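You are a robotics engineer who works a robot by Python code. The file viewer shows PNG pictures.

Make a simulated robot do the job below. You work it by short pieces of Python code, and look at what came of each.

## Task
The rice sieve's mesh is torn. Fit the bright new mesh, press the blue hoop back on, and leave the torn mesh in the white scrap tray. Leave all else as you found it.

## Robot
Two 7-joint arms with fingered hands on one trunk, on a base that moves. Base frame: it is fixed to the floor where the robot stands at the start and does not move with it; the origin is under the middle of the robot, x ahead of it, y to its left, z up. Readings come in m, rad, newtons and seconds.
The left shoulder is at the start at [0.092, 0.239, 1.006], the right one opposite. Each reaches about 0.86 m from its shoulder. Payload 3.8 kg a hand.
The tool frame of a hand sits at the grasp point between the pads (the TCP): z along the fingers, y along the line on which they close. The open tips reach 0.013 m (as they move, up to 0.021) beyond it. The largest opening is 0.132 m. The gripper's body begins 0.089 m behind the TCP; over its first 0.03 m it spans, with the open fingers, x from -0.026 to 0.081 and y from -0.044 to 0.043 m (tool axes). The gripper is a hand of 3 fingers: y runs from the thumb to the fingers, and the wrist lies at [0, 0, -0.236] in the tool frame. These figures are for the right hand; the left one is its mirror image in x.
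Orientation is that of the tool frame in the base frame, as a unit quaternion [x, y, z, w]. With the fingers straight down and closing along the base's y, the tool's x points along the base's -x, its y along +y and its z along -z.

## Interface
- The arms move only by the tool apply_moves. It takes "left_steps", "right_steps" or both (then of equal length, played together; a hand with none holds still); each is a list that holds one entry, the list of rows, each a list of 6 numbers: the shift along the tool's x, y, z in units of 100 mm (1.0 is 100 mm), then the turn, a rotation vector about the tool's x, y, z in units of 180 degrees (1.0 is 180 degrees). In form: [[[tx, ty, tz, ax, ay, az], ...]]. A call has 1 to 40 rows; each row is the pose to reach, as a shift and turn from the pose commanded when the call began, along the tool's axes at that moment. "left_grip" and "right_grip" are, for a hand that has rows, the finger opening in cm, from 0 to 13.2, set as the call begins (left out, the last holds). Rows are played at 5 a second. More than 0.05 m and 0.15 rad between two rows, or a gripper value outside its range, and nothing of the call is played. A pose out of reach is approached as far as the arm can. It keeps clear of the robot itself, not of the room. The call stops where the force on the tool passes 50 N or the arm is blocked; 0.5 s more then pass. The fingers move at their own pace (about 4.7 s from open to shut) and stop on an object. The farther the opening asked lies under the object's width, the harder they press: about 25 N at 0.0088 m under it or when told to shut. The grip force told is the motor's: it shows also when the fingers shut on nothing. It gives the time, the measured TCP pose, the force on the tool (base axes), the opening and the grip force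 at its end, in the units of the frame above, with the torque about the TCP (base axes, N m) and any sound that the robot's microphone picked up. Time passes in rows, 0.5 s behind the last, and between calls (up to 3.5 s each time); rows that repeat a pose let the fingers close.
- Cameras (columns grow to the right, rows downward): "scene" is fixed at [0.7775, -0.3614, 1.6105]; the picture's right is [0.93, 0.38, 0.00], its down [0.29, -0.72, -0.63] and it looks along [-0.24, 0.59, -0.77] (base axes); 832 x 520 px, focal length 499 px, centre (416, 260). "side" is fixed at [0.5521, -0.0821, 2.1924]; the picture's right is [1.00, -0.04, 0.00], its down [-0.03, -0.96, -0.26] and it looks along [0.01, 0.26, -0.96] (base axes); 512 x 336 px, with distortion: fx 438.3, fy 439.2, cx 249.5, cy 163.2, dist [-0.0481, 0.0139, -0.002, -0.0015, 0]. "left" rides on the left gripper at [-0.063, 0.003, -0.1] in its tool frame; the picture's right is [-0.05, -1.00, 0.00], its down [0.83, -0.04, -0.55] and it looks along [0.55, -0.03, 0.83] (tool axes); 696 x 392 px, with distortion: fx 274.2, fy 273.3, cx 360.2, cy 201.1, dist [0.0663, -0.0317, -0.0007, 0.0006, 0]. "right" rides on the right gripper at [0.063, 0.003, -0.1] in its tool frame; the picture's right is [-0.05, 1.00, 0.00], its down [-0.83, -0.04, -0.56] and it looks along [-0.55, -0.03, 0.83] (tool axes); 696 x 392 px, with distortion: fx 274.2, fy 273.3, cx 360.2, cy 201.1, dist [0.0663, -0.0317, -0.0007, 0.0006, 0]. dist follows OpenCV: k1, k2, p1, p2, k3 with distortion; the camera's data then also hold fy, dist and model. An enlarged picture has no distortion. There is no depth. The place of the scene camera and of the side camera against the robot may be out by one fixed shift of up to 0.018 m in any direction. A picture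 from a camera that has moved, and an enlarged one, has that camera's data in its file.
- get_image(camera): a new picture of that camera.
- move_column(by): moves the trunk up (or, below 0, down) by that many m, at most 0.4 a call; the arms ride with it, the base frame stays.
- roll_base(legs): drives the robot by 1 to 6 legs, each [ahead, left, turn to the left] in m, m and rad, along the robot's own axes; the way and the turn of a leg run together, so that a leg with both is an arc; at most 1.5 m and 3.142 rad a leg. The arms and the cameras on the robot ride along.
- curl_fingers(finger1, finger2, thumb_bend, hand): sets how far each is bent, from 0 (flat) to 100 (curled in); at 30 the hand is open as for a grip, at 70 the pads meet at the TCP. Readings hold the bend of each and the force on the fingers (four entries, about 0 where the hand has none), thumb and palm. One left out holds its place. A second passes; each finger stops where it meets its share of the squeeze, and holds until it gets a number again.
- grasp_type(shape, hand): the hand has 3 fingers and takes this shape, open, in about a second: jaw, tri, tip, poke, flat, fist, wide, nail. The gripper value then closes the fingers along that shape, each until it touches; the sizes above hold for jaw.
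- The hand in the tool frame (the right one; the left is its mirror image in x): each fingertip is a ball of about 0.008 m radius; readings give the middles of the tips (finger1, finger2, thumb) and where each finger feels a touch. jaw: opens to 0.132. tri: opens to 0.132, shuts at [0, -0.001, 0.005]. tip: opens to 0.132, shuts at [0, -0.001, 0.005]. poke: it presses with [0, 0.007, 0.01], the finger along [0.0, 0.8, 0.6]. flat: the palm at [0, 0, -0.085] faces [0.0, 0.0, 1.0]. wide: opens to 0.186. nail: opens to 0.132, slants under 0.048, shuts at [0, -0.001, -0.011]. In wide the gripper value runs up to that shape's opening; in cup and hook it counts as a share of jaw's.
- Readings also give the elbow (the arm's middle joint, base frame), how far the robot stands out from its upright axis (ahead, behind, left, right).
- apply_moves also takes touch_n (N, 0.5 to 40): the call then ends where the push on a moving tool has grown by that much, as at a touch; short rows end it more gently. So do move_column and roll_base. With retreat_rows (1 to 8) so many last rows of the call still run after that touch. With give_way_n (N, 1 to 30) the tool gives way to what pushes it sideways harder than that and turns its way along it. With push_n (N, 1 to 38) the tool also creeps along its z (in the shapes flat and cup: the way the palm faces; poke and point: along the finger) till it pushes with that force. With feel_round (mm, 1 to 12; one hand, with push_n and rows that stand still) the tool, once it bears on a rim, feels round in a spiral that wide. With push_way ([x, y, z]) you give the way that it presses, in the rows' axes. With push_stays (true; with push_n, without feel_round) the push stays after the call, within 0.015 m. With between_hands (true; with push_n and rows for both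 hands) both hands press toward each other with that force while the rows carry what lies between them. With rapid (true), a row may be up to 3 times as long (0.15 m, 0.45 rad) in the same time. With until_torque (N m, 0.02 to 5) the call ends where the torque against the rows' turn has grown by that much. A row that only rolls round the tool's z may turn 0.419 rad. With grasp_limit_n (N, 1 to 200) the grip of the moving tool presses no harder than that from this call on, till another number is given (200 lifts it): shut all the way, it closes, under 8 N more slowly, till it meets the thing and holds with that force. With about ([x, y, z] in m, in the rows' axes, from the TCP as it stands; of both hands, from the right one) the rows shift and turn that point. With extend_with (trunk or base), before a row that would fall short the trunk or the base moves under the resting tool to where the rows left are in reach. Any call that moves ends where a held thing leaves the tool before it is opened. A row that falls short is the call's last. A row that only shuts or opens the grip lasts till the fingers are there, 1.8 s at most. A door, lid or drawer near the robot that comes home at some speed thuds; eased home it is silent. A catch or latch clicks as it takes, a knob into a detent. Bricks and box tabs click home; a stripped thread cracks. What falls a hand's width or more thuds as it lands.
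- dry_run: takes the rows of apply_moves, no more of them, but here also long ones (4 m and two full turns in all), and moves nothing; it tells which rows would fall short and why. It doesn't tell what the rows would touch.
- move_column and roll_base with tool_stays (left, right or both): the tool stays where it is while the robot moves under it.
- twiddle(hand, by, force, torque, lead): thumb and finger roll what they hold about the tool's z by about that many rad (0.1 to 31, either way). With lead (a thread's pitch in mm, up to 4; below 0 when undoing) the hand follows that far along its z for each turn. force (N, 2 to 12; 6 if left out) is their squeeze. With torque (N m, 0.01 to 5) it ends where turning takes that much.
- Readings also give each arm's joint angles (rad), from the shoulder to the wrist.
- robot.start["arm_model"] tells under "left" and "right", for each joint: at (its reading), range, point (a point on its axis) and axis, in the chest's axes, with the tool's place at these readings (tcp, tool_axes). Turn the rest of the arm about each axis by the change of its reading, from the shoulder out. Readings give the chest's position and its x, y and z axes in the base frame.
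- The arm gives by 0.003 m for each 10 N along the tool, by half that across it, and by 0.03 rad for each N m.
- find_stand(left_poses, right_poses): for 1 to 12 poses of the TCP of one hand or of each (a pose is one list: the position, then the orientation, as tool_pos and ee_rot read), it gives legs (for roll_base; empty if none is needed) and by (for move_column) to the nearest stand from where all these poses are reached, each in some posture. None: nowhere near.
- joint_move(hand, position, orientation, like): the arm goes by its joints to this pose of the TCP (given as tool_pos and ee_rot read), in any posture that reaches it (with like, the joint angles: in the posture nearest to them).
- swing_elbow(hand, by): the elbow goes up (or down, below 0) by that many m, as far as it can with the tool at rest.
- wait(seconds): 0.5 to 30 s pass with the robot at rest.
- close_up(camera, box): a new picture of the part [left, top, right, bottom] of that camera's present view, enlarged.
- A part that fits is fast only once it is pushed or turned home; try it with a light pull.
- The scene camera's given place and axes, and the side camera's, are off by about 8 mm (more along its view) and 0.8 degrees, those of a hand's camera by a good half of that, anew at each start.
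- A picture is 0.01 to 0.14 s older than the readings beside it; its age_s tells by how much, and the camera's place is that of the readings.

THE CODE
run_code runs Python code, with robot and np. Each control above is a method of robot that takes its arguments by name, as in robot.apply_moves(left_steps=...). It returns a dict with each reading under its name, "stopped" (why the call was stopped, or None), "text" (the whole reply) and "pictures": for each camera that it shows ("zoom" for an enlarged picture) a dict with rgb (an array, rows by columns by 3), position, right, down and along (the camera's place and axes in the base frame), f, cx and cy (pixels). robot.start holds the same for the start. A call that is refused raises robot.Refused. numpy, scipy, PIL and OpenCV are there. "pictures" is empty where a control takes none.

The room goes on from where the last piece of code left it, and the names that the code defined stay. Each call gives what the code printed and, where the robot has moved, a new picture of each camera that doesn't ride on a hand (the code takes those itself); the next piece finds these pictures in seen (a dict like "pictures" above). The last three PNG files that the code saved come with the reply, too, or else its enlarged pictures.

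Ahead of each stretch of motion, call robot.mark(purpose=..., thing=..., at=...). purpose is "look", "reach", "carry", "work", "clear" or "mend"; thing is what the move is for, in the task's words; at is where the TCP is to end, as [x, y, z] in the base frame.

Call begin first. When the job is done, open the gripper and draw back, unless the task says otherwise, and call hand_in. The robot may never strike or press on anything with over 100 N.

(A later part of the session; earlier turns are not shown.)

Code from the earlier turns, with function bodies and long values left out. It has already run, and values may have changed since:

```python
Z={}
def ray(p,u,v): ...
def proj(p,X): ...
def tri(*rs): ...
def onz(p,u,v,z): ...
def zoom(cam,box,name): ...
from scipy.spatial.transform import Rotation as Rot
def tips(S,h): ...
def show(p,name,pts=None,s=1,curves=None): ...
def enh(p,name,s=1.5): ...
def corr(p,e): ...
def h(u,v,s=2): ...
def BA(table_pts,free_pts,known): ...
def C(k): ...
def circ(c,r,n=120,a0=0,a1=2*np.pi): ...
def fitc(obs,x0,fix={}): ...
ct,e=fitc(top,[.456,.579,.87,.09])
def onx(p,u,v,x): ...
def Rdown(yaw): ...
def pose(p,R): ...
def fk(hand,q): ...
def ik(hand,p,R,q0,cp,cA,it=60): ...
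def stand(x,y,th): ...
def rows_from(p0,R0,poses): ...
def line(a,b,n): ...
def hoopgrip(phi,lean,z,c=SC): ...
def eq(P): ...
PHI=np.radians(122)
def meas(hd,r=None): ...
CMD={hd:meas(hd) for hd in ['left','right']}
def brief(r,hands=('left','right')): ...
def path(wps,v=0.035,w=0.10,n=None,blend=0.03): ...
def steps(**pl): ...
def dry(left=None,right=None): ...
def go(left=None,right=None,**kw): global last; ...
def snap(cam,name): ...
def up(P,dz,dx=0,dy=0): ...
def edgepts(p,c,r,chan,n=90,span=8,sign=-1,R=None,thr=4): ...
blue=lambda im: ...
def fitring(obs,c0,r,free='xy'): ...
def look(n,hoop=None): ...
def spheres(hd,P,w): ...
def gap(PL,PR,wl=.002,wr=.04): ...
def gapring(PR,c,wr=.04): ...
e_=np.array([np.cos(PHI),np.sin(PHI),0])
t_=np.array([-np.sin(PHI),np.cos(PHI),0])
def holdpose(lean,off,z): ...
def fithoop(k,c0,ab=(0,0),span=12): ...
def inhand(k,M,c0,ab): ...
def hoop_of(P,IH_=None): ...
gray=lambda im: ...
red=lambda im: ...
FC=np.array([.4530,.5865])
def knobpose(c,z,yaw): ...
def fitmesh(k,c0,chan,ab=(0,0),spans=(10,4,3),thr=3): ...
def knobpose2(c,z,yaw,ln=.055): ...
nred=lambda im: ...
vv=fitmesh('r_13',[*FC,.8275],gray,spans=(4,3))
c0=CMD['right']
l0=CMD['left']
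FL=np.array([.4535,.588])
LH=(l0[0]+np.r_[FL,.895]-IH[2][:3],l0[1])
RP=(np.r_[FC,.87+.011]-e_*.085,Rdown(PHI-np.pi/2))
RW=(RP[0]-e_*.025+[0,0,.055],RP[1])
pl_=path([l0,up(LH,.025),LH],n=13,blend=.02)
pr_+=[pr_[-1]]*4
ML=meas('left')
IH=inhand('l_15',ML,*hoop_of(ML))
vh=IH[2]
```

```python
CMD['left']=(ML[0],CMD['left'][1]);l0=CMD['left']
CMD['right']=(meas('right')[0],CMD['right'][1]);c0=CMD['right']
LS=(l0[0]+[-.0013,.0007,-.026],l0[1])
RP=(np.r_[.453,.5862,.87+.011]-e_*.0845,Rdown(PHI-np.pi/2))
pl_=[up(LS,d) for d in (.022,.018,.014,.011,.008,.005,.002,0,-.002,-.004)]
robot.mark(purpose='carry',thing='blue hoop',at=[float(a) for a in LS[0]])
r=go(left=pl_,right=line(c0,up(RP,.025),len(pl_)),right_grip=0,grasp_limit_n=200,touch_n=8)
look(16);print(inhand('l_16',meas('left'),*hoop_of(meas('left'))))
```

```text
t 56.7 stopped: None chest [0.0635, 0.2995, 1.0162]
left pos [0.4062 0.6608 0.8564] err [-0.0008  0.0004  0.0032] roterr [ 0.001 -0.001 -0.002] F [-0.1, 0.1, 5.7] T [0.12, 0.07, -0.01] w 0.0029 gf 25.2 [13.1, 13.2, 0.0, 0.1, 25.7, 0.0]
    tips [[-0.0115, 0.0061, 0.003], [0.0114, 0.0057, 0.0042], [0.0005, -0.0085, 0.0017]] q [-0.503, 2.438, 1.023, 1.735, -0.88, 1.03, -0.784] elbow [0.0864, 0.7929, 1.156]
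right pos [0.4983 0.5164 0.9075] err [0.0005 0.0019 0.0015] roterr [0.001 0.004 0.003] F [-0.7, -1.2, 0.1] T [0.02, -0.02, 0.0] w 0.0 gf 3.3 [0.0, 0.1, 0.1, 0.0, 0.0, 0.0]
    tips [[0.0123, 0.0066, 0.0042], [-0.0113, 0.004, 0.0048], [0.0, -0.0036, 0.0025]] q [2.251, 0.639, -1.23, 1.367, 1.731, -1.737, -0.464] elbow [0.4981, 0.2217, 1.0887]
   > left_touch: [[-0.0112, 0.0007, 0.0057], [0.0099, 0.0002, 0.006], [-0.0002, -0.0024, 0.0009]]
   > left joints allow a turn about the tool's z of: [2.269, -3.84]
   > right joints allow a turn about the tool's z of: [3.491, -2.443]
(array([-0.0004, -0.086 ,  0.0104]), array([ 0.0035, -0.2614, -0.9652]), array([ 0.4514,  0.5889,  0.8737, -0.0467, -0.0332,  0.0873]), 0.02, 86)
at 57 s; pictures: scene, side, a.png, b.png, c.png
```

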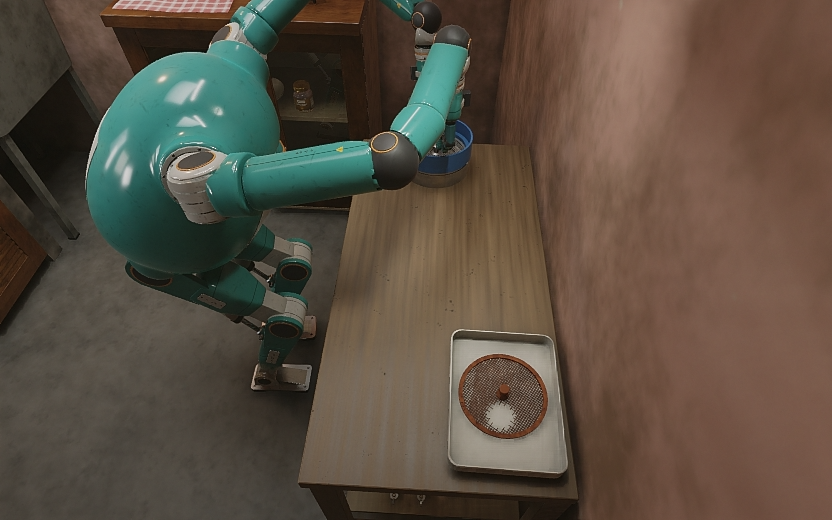

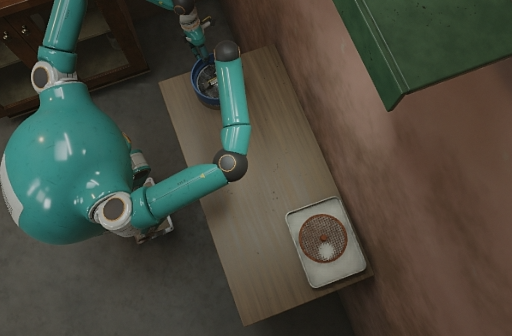

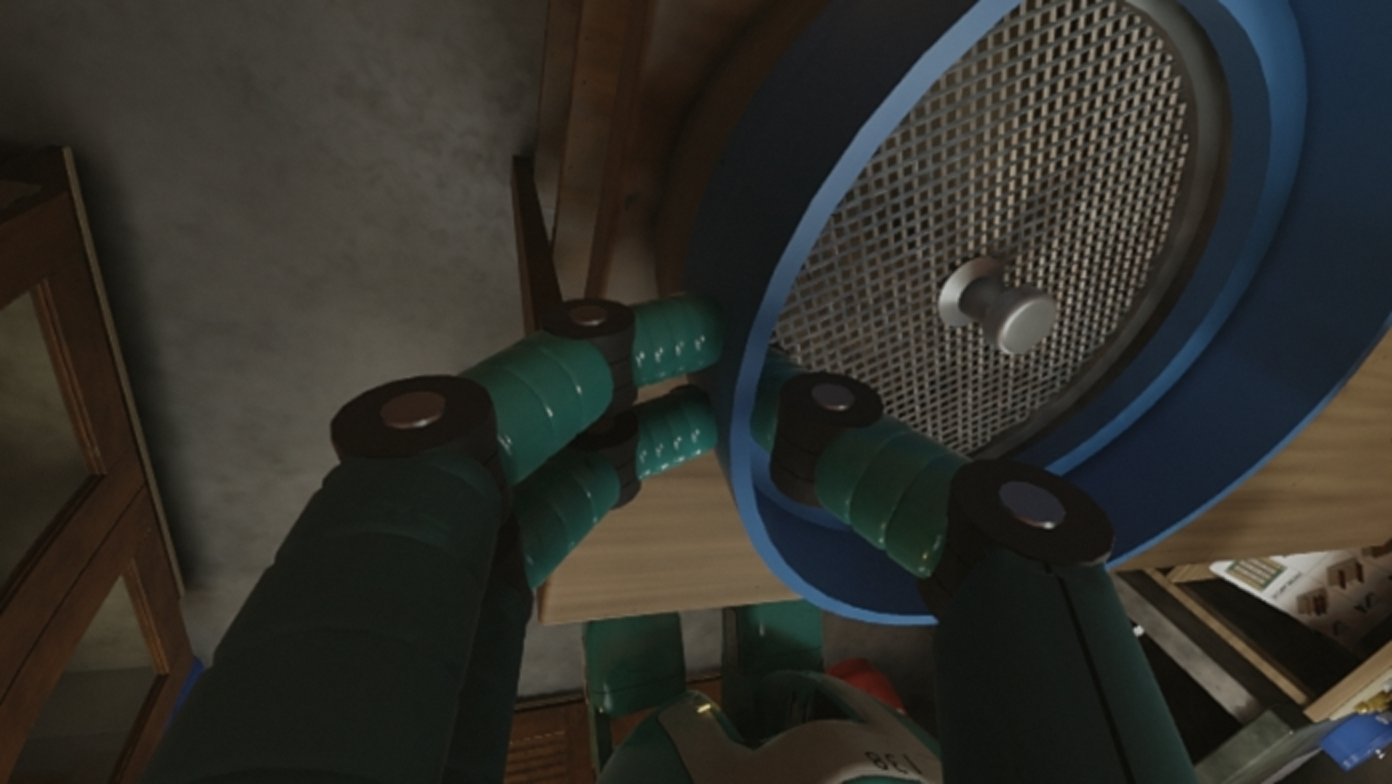

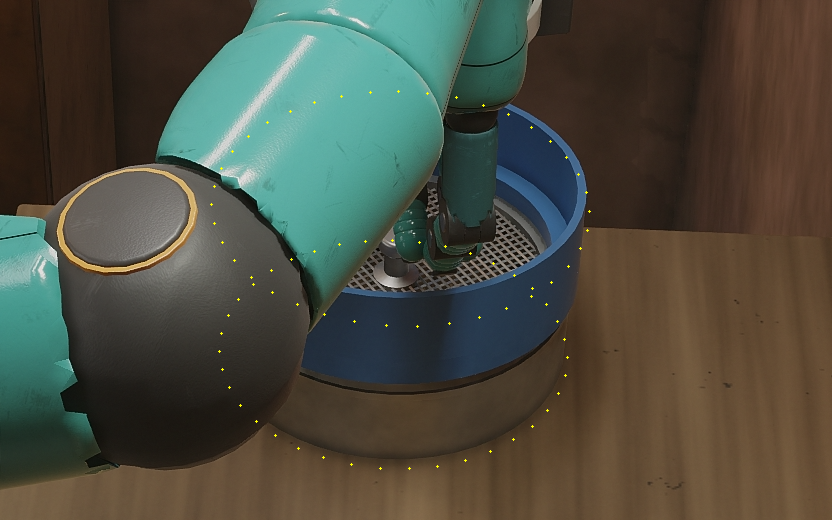

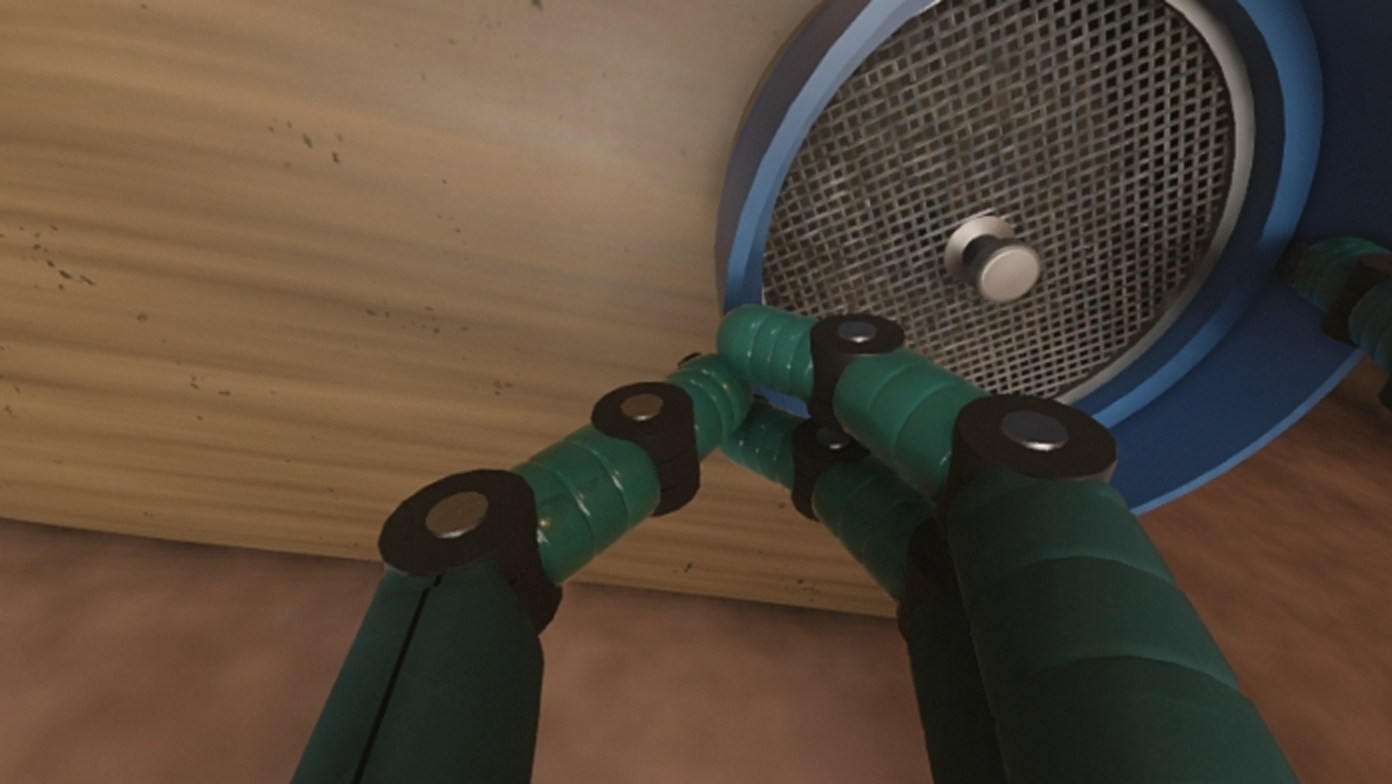

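```python
CMD['right']=(meas('right')[0],CMD['right'][1]);c0=CMD['right'];l0=CMD['left']
RP=(np.array([.4982,.5143,.882]),c0[1])
zs=(.02,.015,.010,.007,.004,.001,-.001,-.003,-.005,-.007)
pl_=[(l0[0]-e_*.0015*np.clip((.009-d)/.009,0,1),l0[1]) for d in zs]
robot.mark(purpose='work',thing='blue hoop',at=[float(a) for a in RP[0]])
r=go(left=pl_,right=[up(RP,d) for d in zs],touch_n=20)
look(17);print(inhand('l_17',meas('left'),*hoop_of(meas('left'))))
```

```text
t 59.2 stopped: None chest [0.0628, 0.2999, 1.0169]
left pos [0.4073 0.661  0.8567] err [-0.0005  0.0019  0.0035] roterr [ 0.     0.001 -0.002] F [-0.9, -0.9, 7.0] T [0.19, 0.2, 0.01] w 0.0032 gf 24.7 [12.9, 15.0, 0.0, 0.1, 27.1, 0.0]
    tips [[-0.0115, 0.0061, 0.003], [0.0114, 0.0057, 0.0042], [0.0009, -0.008, 0.0024]] q [-0.503, 2.445, 1.023, 1.73, -0.878, 1.031, -0.782] elbow [0.0893, 0.7902, 1.1551]
right pos [0.4976 0.5137 0.8788] err [-0.0006 -0.0006  0.0038] roterr [0.008 0.    0.005] F [-1.9, -0.2, 13.5] T [0.05, -0.04, -0.02] w 0.0 gf 2.7 [4.8, 13.4, 0.0, 0.0, 0.1, 0.0]
    tips [[0.0125, 0.004, 0.0035], [-0.0112, 0.002, 0.0032], [-0.0007, -0.005, 0.0026]] q [2.203, 0.646, -1.239, 1.408, 1.693, -1.695, -0.449] elbow [0.5028, 0.2181, 1.0722]
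   > left_touch: [[-0.0106, 0.0014, 0.0052], [0.0089, 0.0014, 0.0082], [-0.0003, -0.0027, 0.002]]
   > right_touch: [[0.0108, 0.0013, 0.0093], [-0.0094, -0.001, 0.0096], -]
   > left joints allow a turn about the tool's z of: [2.269, -3.84]
   > right joints allow a turn about the tool's z of: [3.491, -2.443]
   > heard: snap
(array([ 0.0014, -0.0868,  0.0152]), array([ 0.002 , -0.3119, -0.9501]), array([ 0.4522,  0.5862,  0.8697, -0.0033, -0.0022,  0.0873]), 0.02, 80)
at 59 s; pictures: scene, side, a.png, b.png, c.png
```

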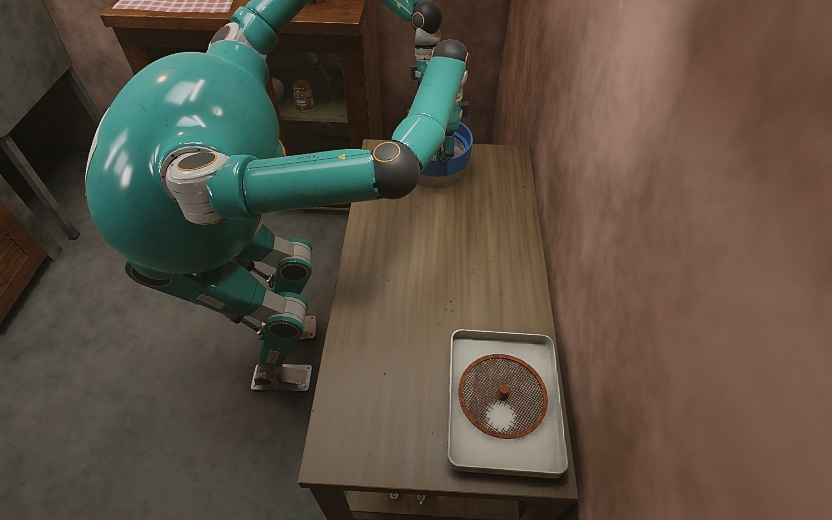

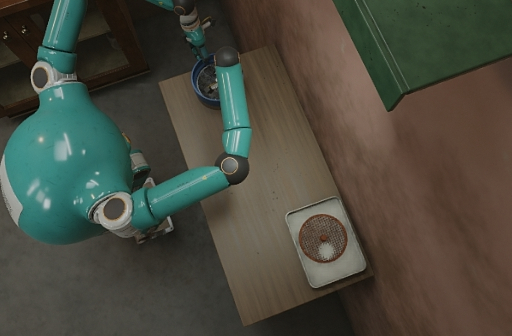

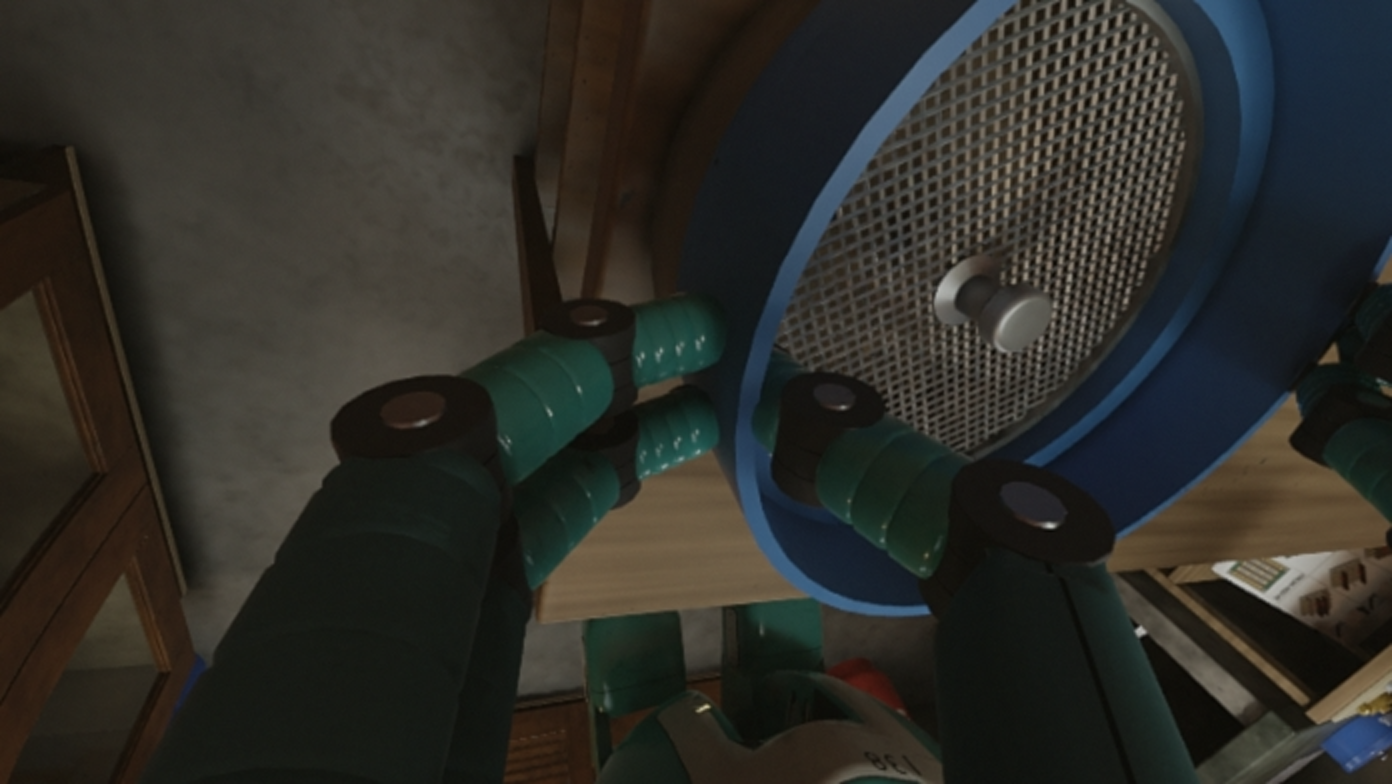

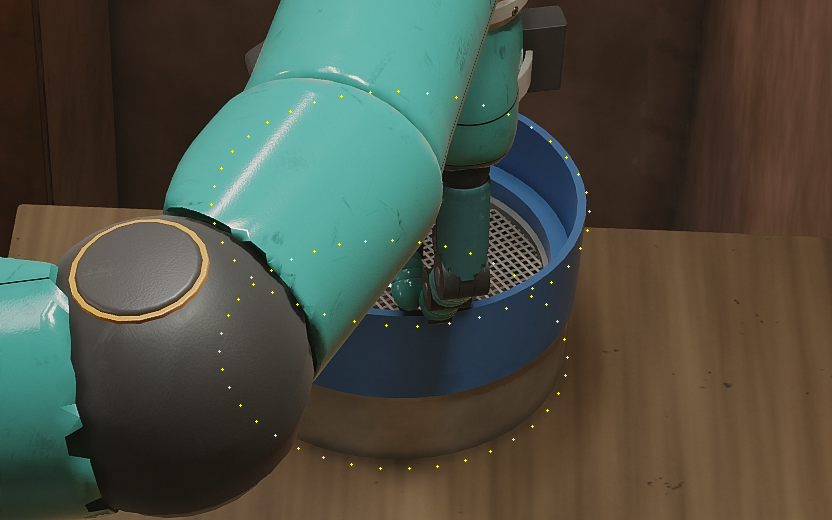

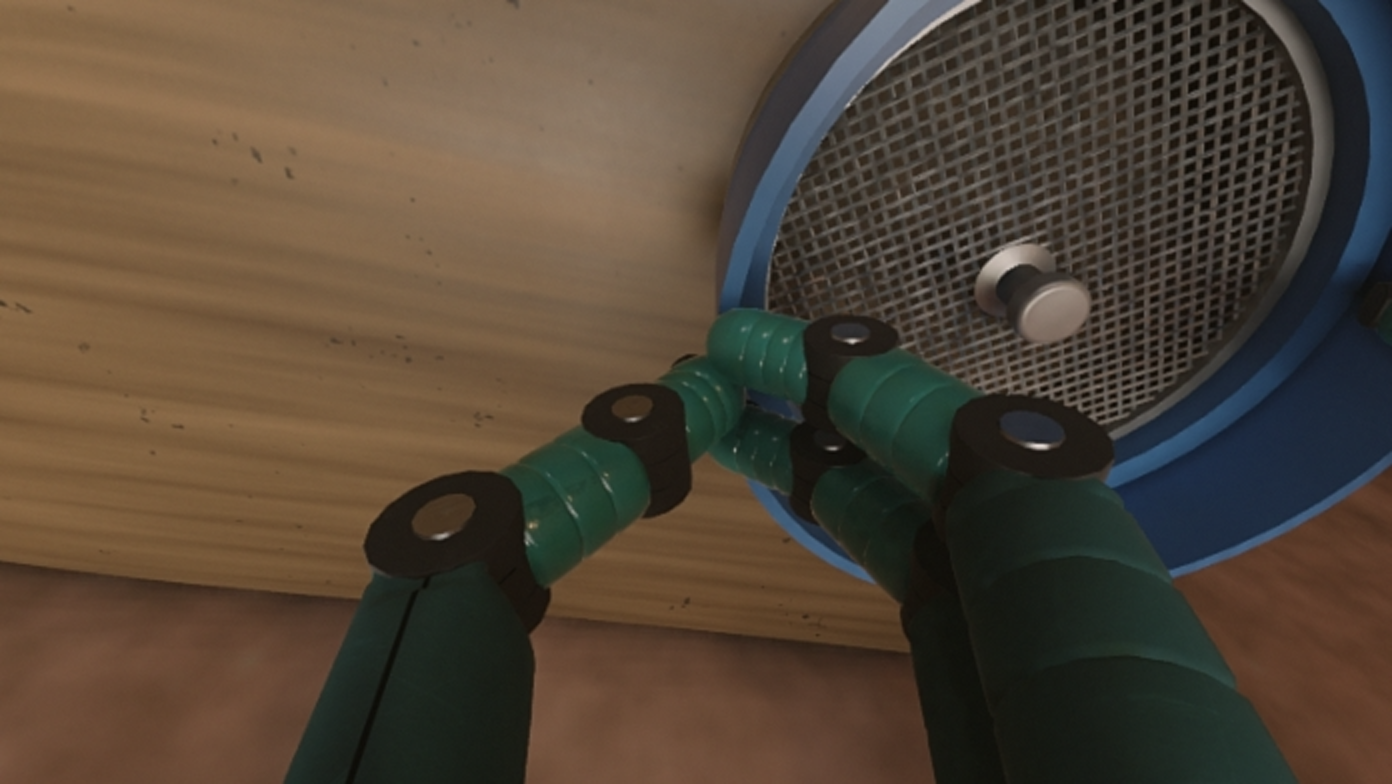

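```python
c0=CMD['right'];l0=CMD['left'];Lseat=meas('left')
RE=(np.array([.47,.30,.98]),c0[1])
pr_=path([c0,up(c0,.045),RE],n=10,blend=.02)
pl_=[up(l0,.0048*s) for s in np.linspace(0.1,1,10)]
pl_+=[pl_[-1]]*3
robot.mark(purpose='work',thing='blue hoop (light pull to check)',at=[float(a) for a in pl_[-1][0]])
r=go(left=pl_,right=pr_,right_grip=8)
look(18);print(inhand('l_18',meas('left'),*hoop_of(meas('left'))))
```

```text
t 61.9 stopped: None chest [0.0637, 0.2993, 1.0153]
left pos [0.4074 0.6605 0.8576] err [-0.0004  0.0014 -0.0004] roterr [ 0.001  0.003 -0.001] F [-0.1, -0.9, -5.0] T [0.16, 0.13, -0.01] w 0.0032 gf 24.9 [11.9, 12.6, 0.1, 0.0, 24.6, 0.0]
    tips [[-0.0115, 0.0061, 0.003], [0.0114, 0.0057, 0.0042], [0.0009, -0.008, 0.0024]] q [-0.508, 2.438, 1.044, 1.73, -0.888, 1.047, -0.773] elbow [0.0875, 0.7942, 1.1524]
right pos [0.4704 0.2983 0.9775] err [ 0.0004 -0.0017 -0.0025] roterr [ 0.002  0.001 -0.005] F [0.0, -0.1, -0.8] T [-0.01, 0.01, 0.03] w 0.0805 gf 0.1 [0.0, 0.0, 0.0, 0.0, 0.0, 0.0]
    tips [[0.0118, 0.048, 0.0045], [-0.0114, 0.0485, 0.0056], [-0.0001, -0.0496, 0.0045]] q [2.283, 1.307, -1.107, 2.026, 2.037, -1.815, -0.377] elbow [0.4957, 0.0123, 1.1265]
   > left_mean force: [-0.08, -0.63, -4.46]
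   > left_touch: [[-0.0101, 0.0013, 0.0061], [0.01, 0.0023, 0.0071], [-0.0015, -0.0034, 0.0008]]
   > right_mean force: [-0.06, 0.06, 0.07]
   > left joints allow a turn about the tool's z of: [2.269, -3.84]
   > right joints allow a turn about the tool's z of: [3.491, -2.618]
(array([ 0.0005, -0.0857,  0.0149]), array([ 0.0058, -0.312 , -0.9501]), array([ 0.4526,  0.5873,  0.8703,  0.    , -0.0026,  0.0873]), 0.01, 88)
at 62 s; pictures: scene, side, a.png, b.png, c.png
```

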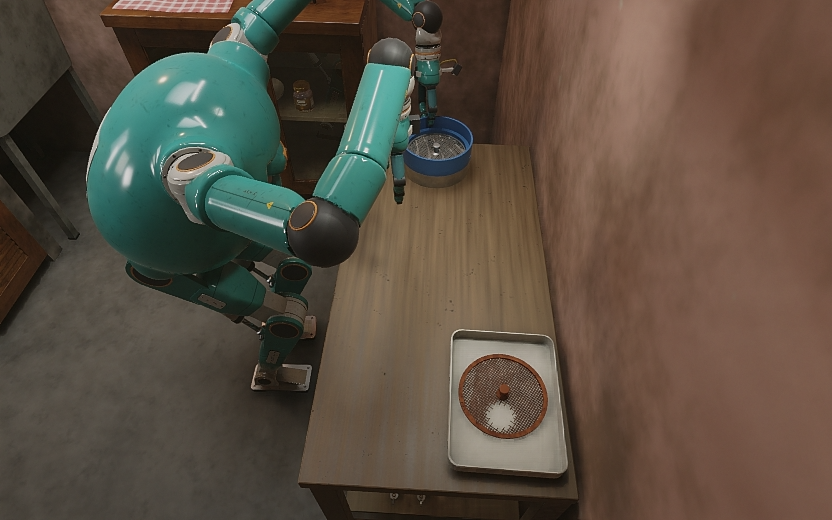

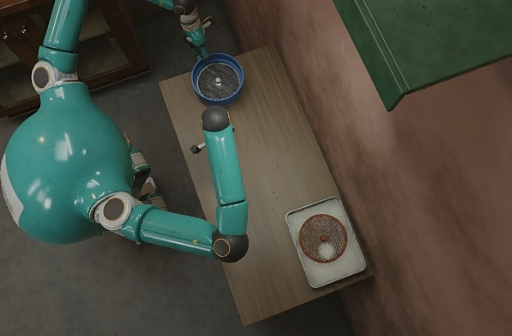

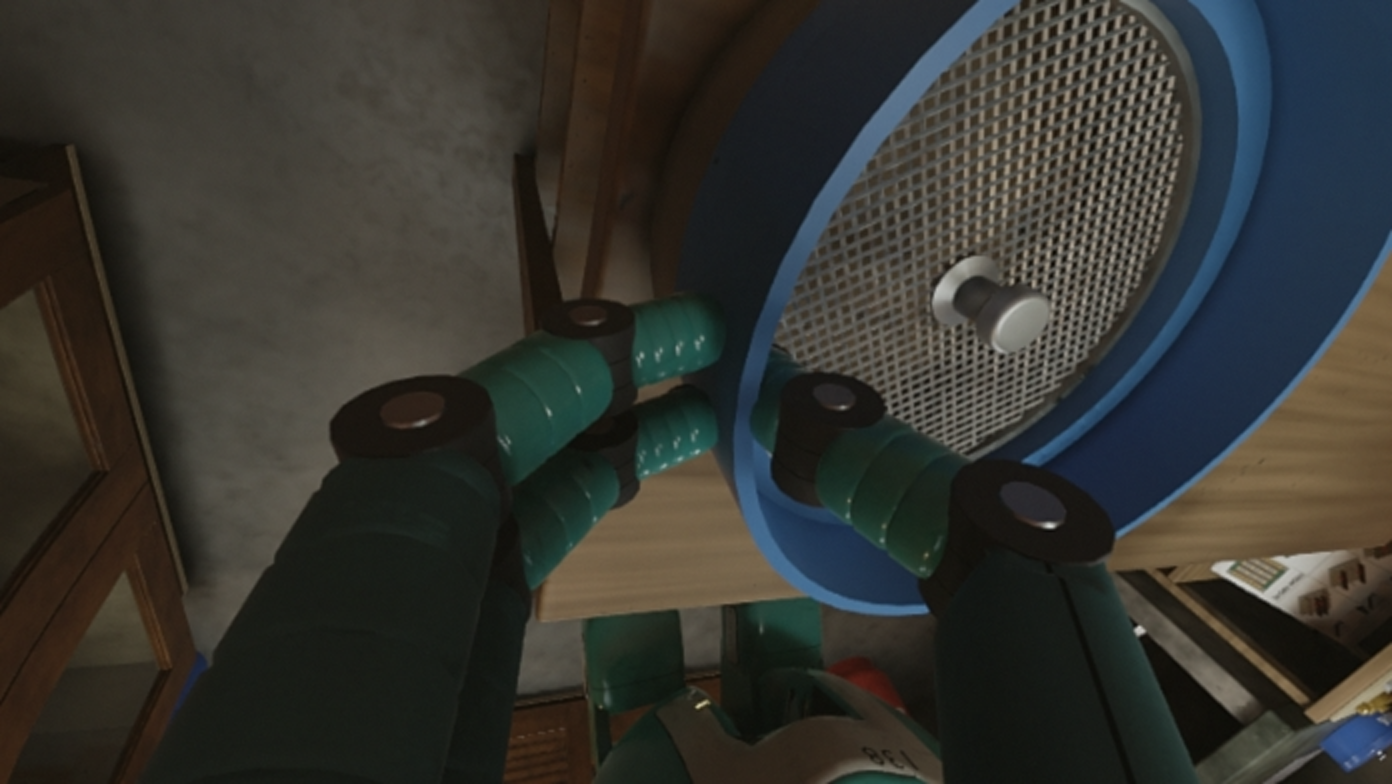

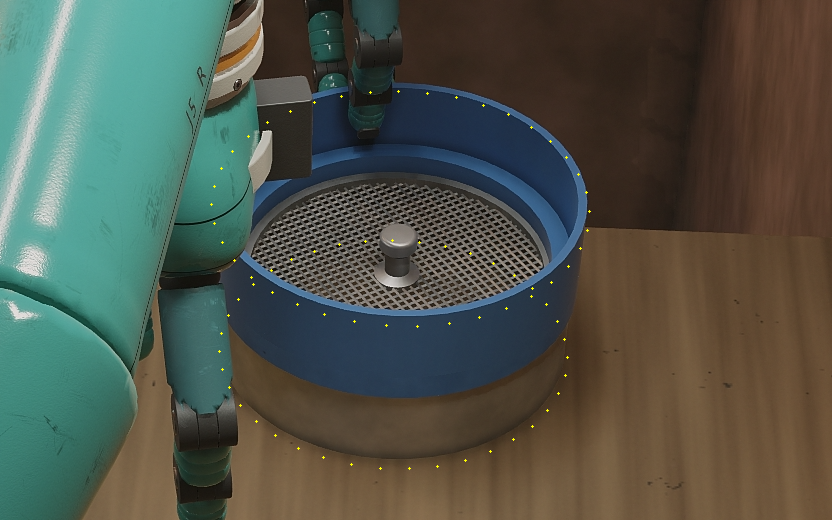

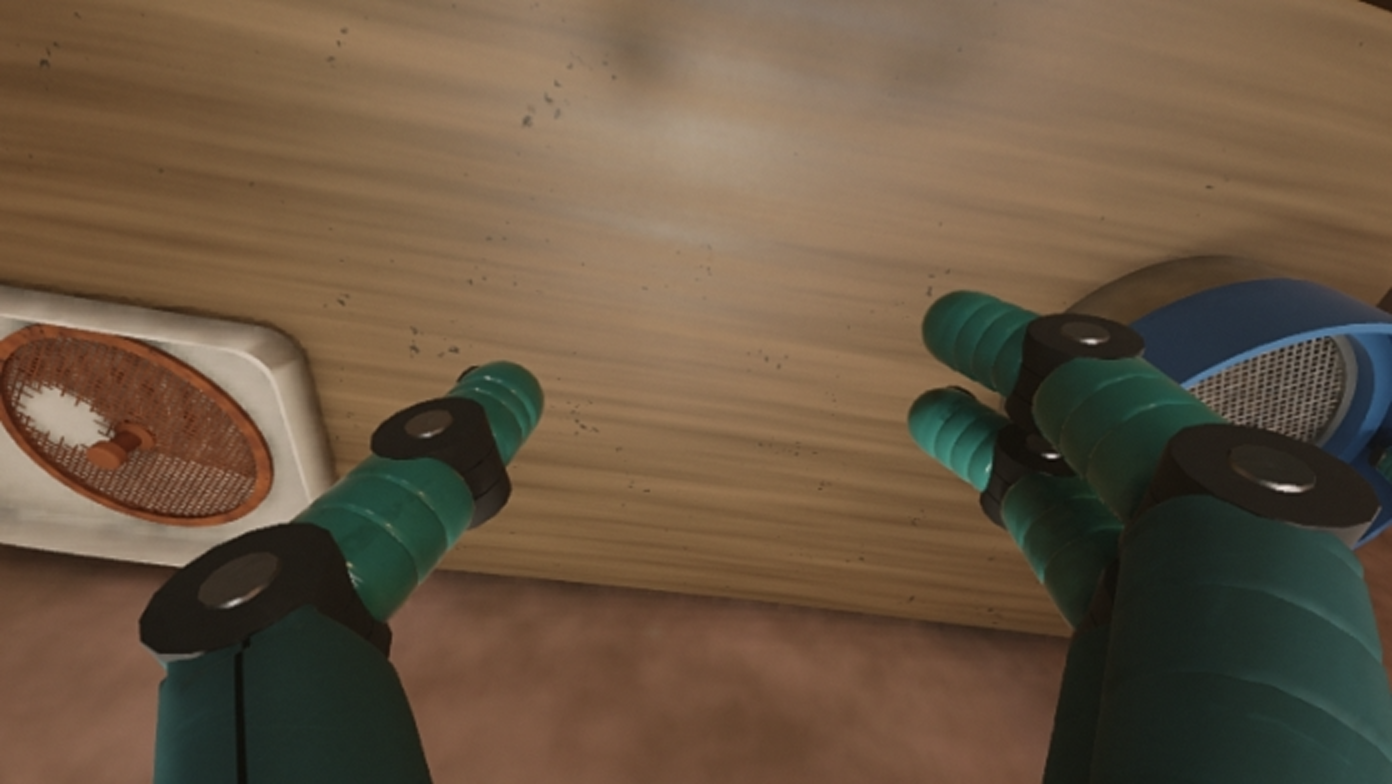

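```python
l0=CMD['left']
LE=(np.array([.33,.72,1.0]),Rot.from_rotvec(t_*np.radians(10))*Rdown(PHI-np.pi/2))
robot.mark(purpose='clear',thing='blue hoop',at=[float(a) for a in LE[0]])
r=go(left=[up(l0,-.0015)]*6,left_grip=4.0)
if r['left_gripper_width']>.022:
    l0=CMD['left']
    r=go(left=path([l0,up(l0,.06),LE],n=8,blend=.02))
zoom('scene',[380,100,500,200],'sc_19');zoom('side',[180,45,260,120],'si_19');zoom('scene',[430,315,590,490],'sc_19t')
o1={k:edgepts(C(k),[.4525,.5862,.87],ct[3],blue,n=160,span=5) for k in ['sc_19','si_19']}
o0={k:edgepts(C(k),ct[:3],ct[3],blue,n=160,span=5) for k in ['sc_sieve','si_sieve']}
print('now',fitring(o1,[.4525,.5862,.87],ct[3],'xyzab'));print('start',fitring(o0,ct[:3],ct[3],'xyzab'))
show(Z['sc_19'],'a.png');show(Z['si_19'],'b.png',None,2);show(Z['sc_19t'],'c.png')
```

```text
t 63.4 stopped: None chest [0.0635, 0.2992, 1.0153]
left pos [0.4074 0.6605 0.8577] err [-0.0004  0.0014  0.0012] roterr [ 0.001  0.003 -0.001] F [0.2, -0.2, -0.2] T [0.01, 0.0, 0.01] w 0.0395 gf 0.1 [0.0, 0.0, 0.0, 0.1, 0.1, 0.0]
    tips [[-0.0118, 0.0268, 0.0049], [0.0122, 0.0277, 0.0043], [-0.0001, -0.0291, 0.004]] q [-0.508, 2.44, 1.044, 1.728, -0.887, 1.047, -0.773] elbow [0.0875, 0.7942, 1.1524]
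   > left_mean force: [-0.28, 0.35, 0.15]
   > right_mean force: [-0.11, -0.02, 0.29]
   > left joints allow a turn about the tool's z of: [2.269, -3.84]
t 65.5 stopped: None chest [0.0635, 0.2998, 1.0172]
left pos [0.3301 0.7228 1.0012] err [0.0001 0.0028 0.0012] roterr [-0.001  0.004 -0.002] F [-0.1, 0.3, 0.4] T [0.03, 0.06, -0.02] w 0.0397 gf 0.2 [0.1, 0.1, 0.1, 0.1, 0.0, 0.1]
    tips [[-0.0116, 0.0279, 0.0047], [0.0122, 0.0277, 0.0043], [-0.0001, -0.0291, 0.004]] q [-0.199, 2.262, 1.112, 1.658, -0.902, 1.597, -0.764] elbow [0.0188, 0.8026, 1.1748]
   > left joints allow a turn about the tool's z of: [2.269, -4.014]
now (array([ 0.4537,  0.5847,  0.8708, -0.0018,  0.0029,  0.0873]), 0.12, 279)
start (array([ 0.4563,  0.5786,  0.8707, -0.0016,  0.0024,  0.0873]), 0.13, 320)
at 65 s; pictures: scene, side, a.png, b.png, c.png
```

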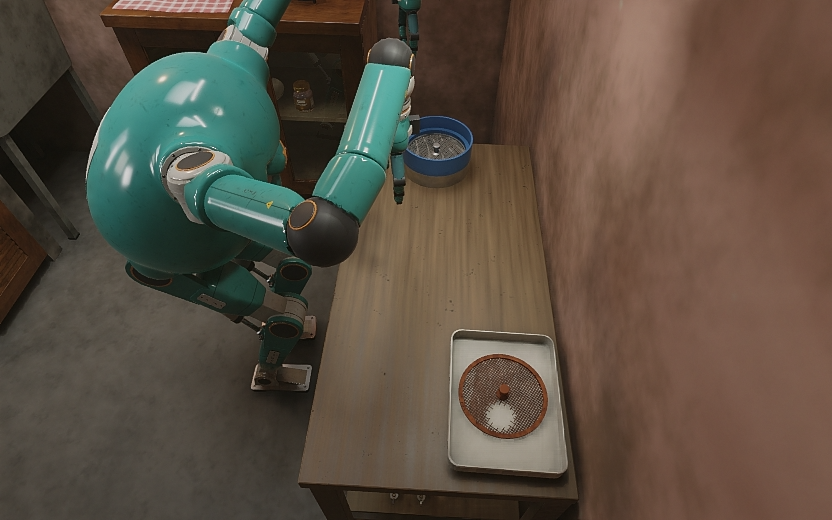

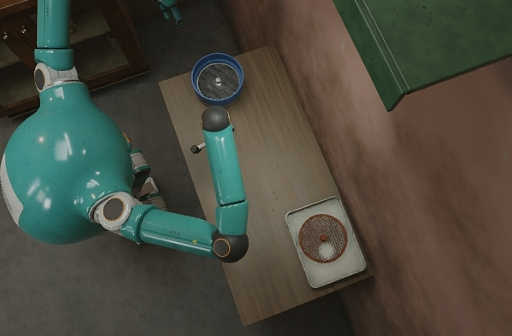

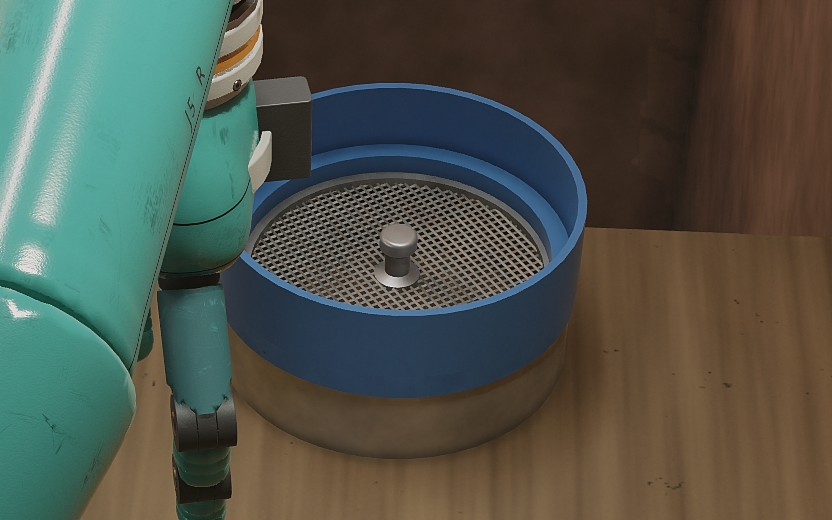

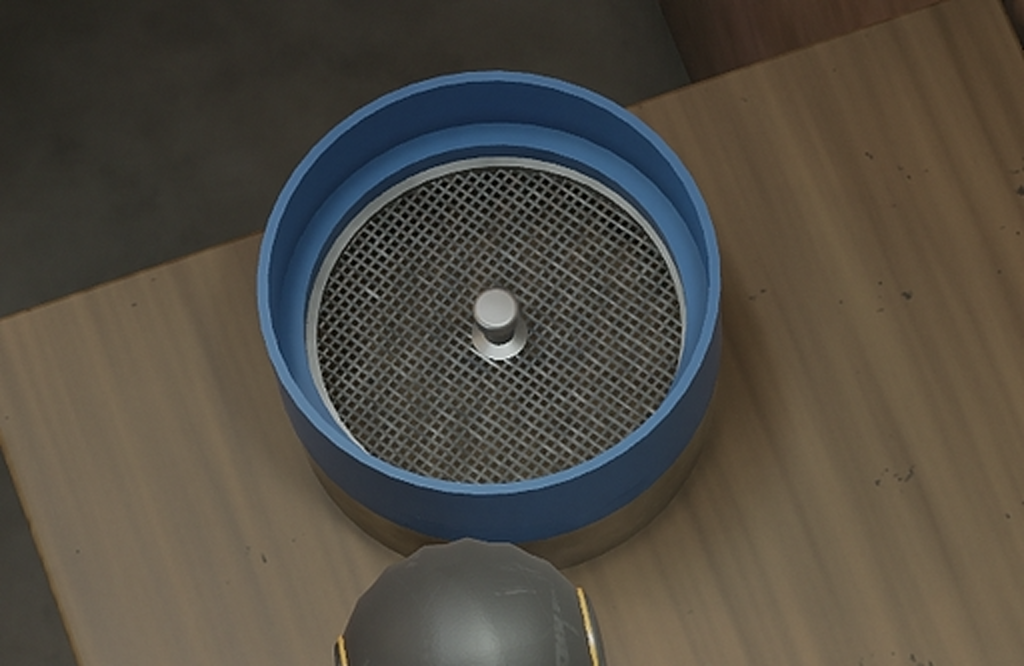

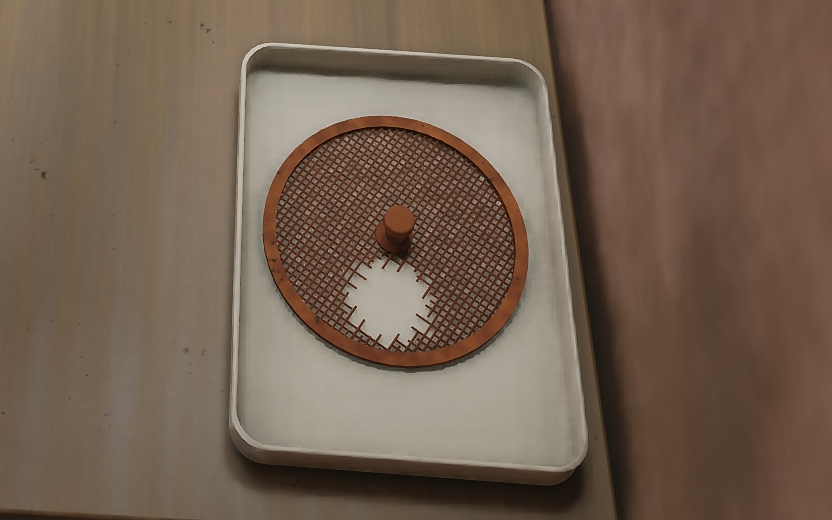

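Request:
hand_in()

```text
Handed in.
```

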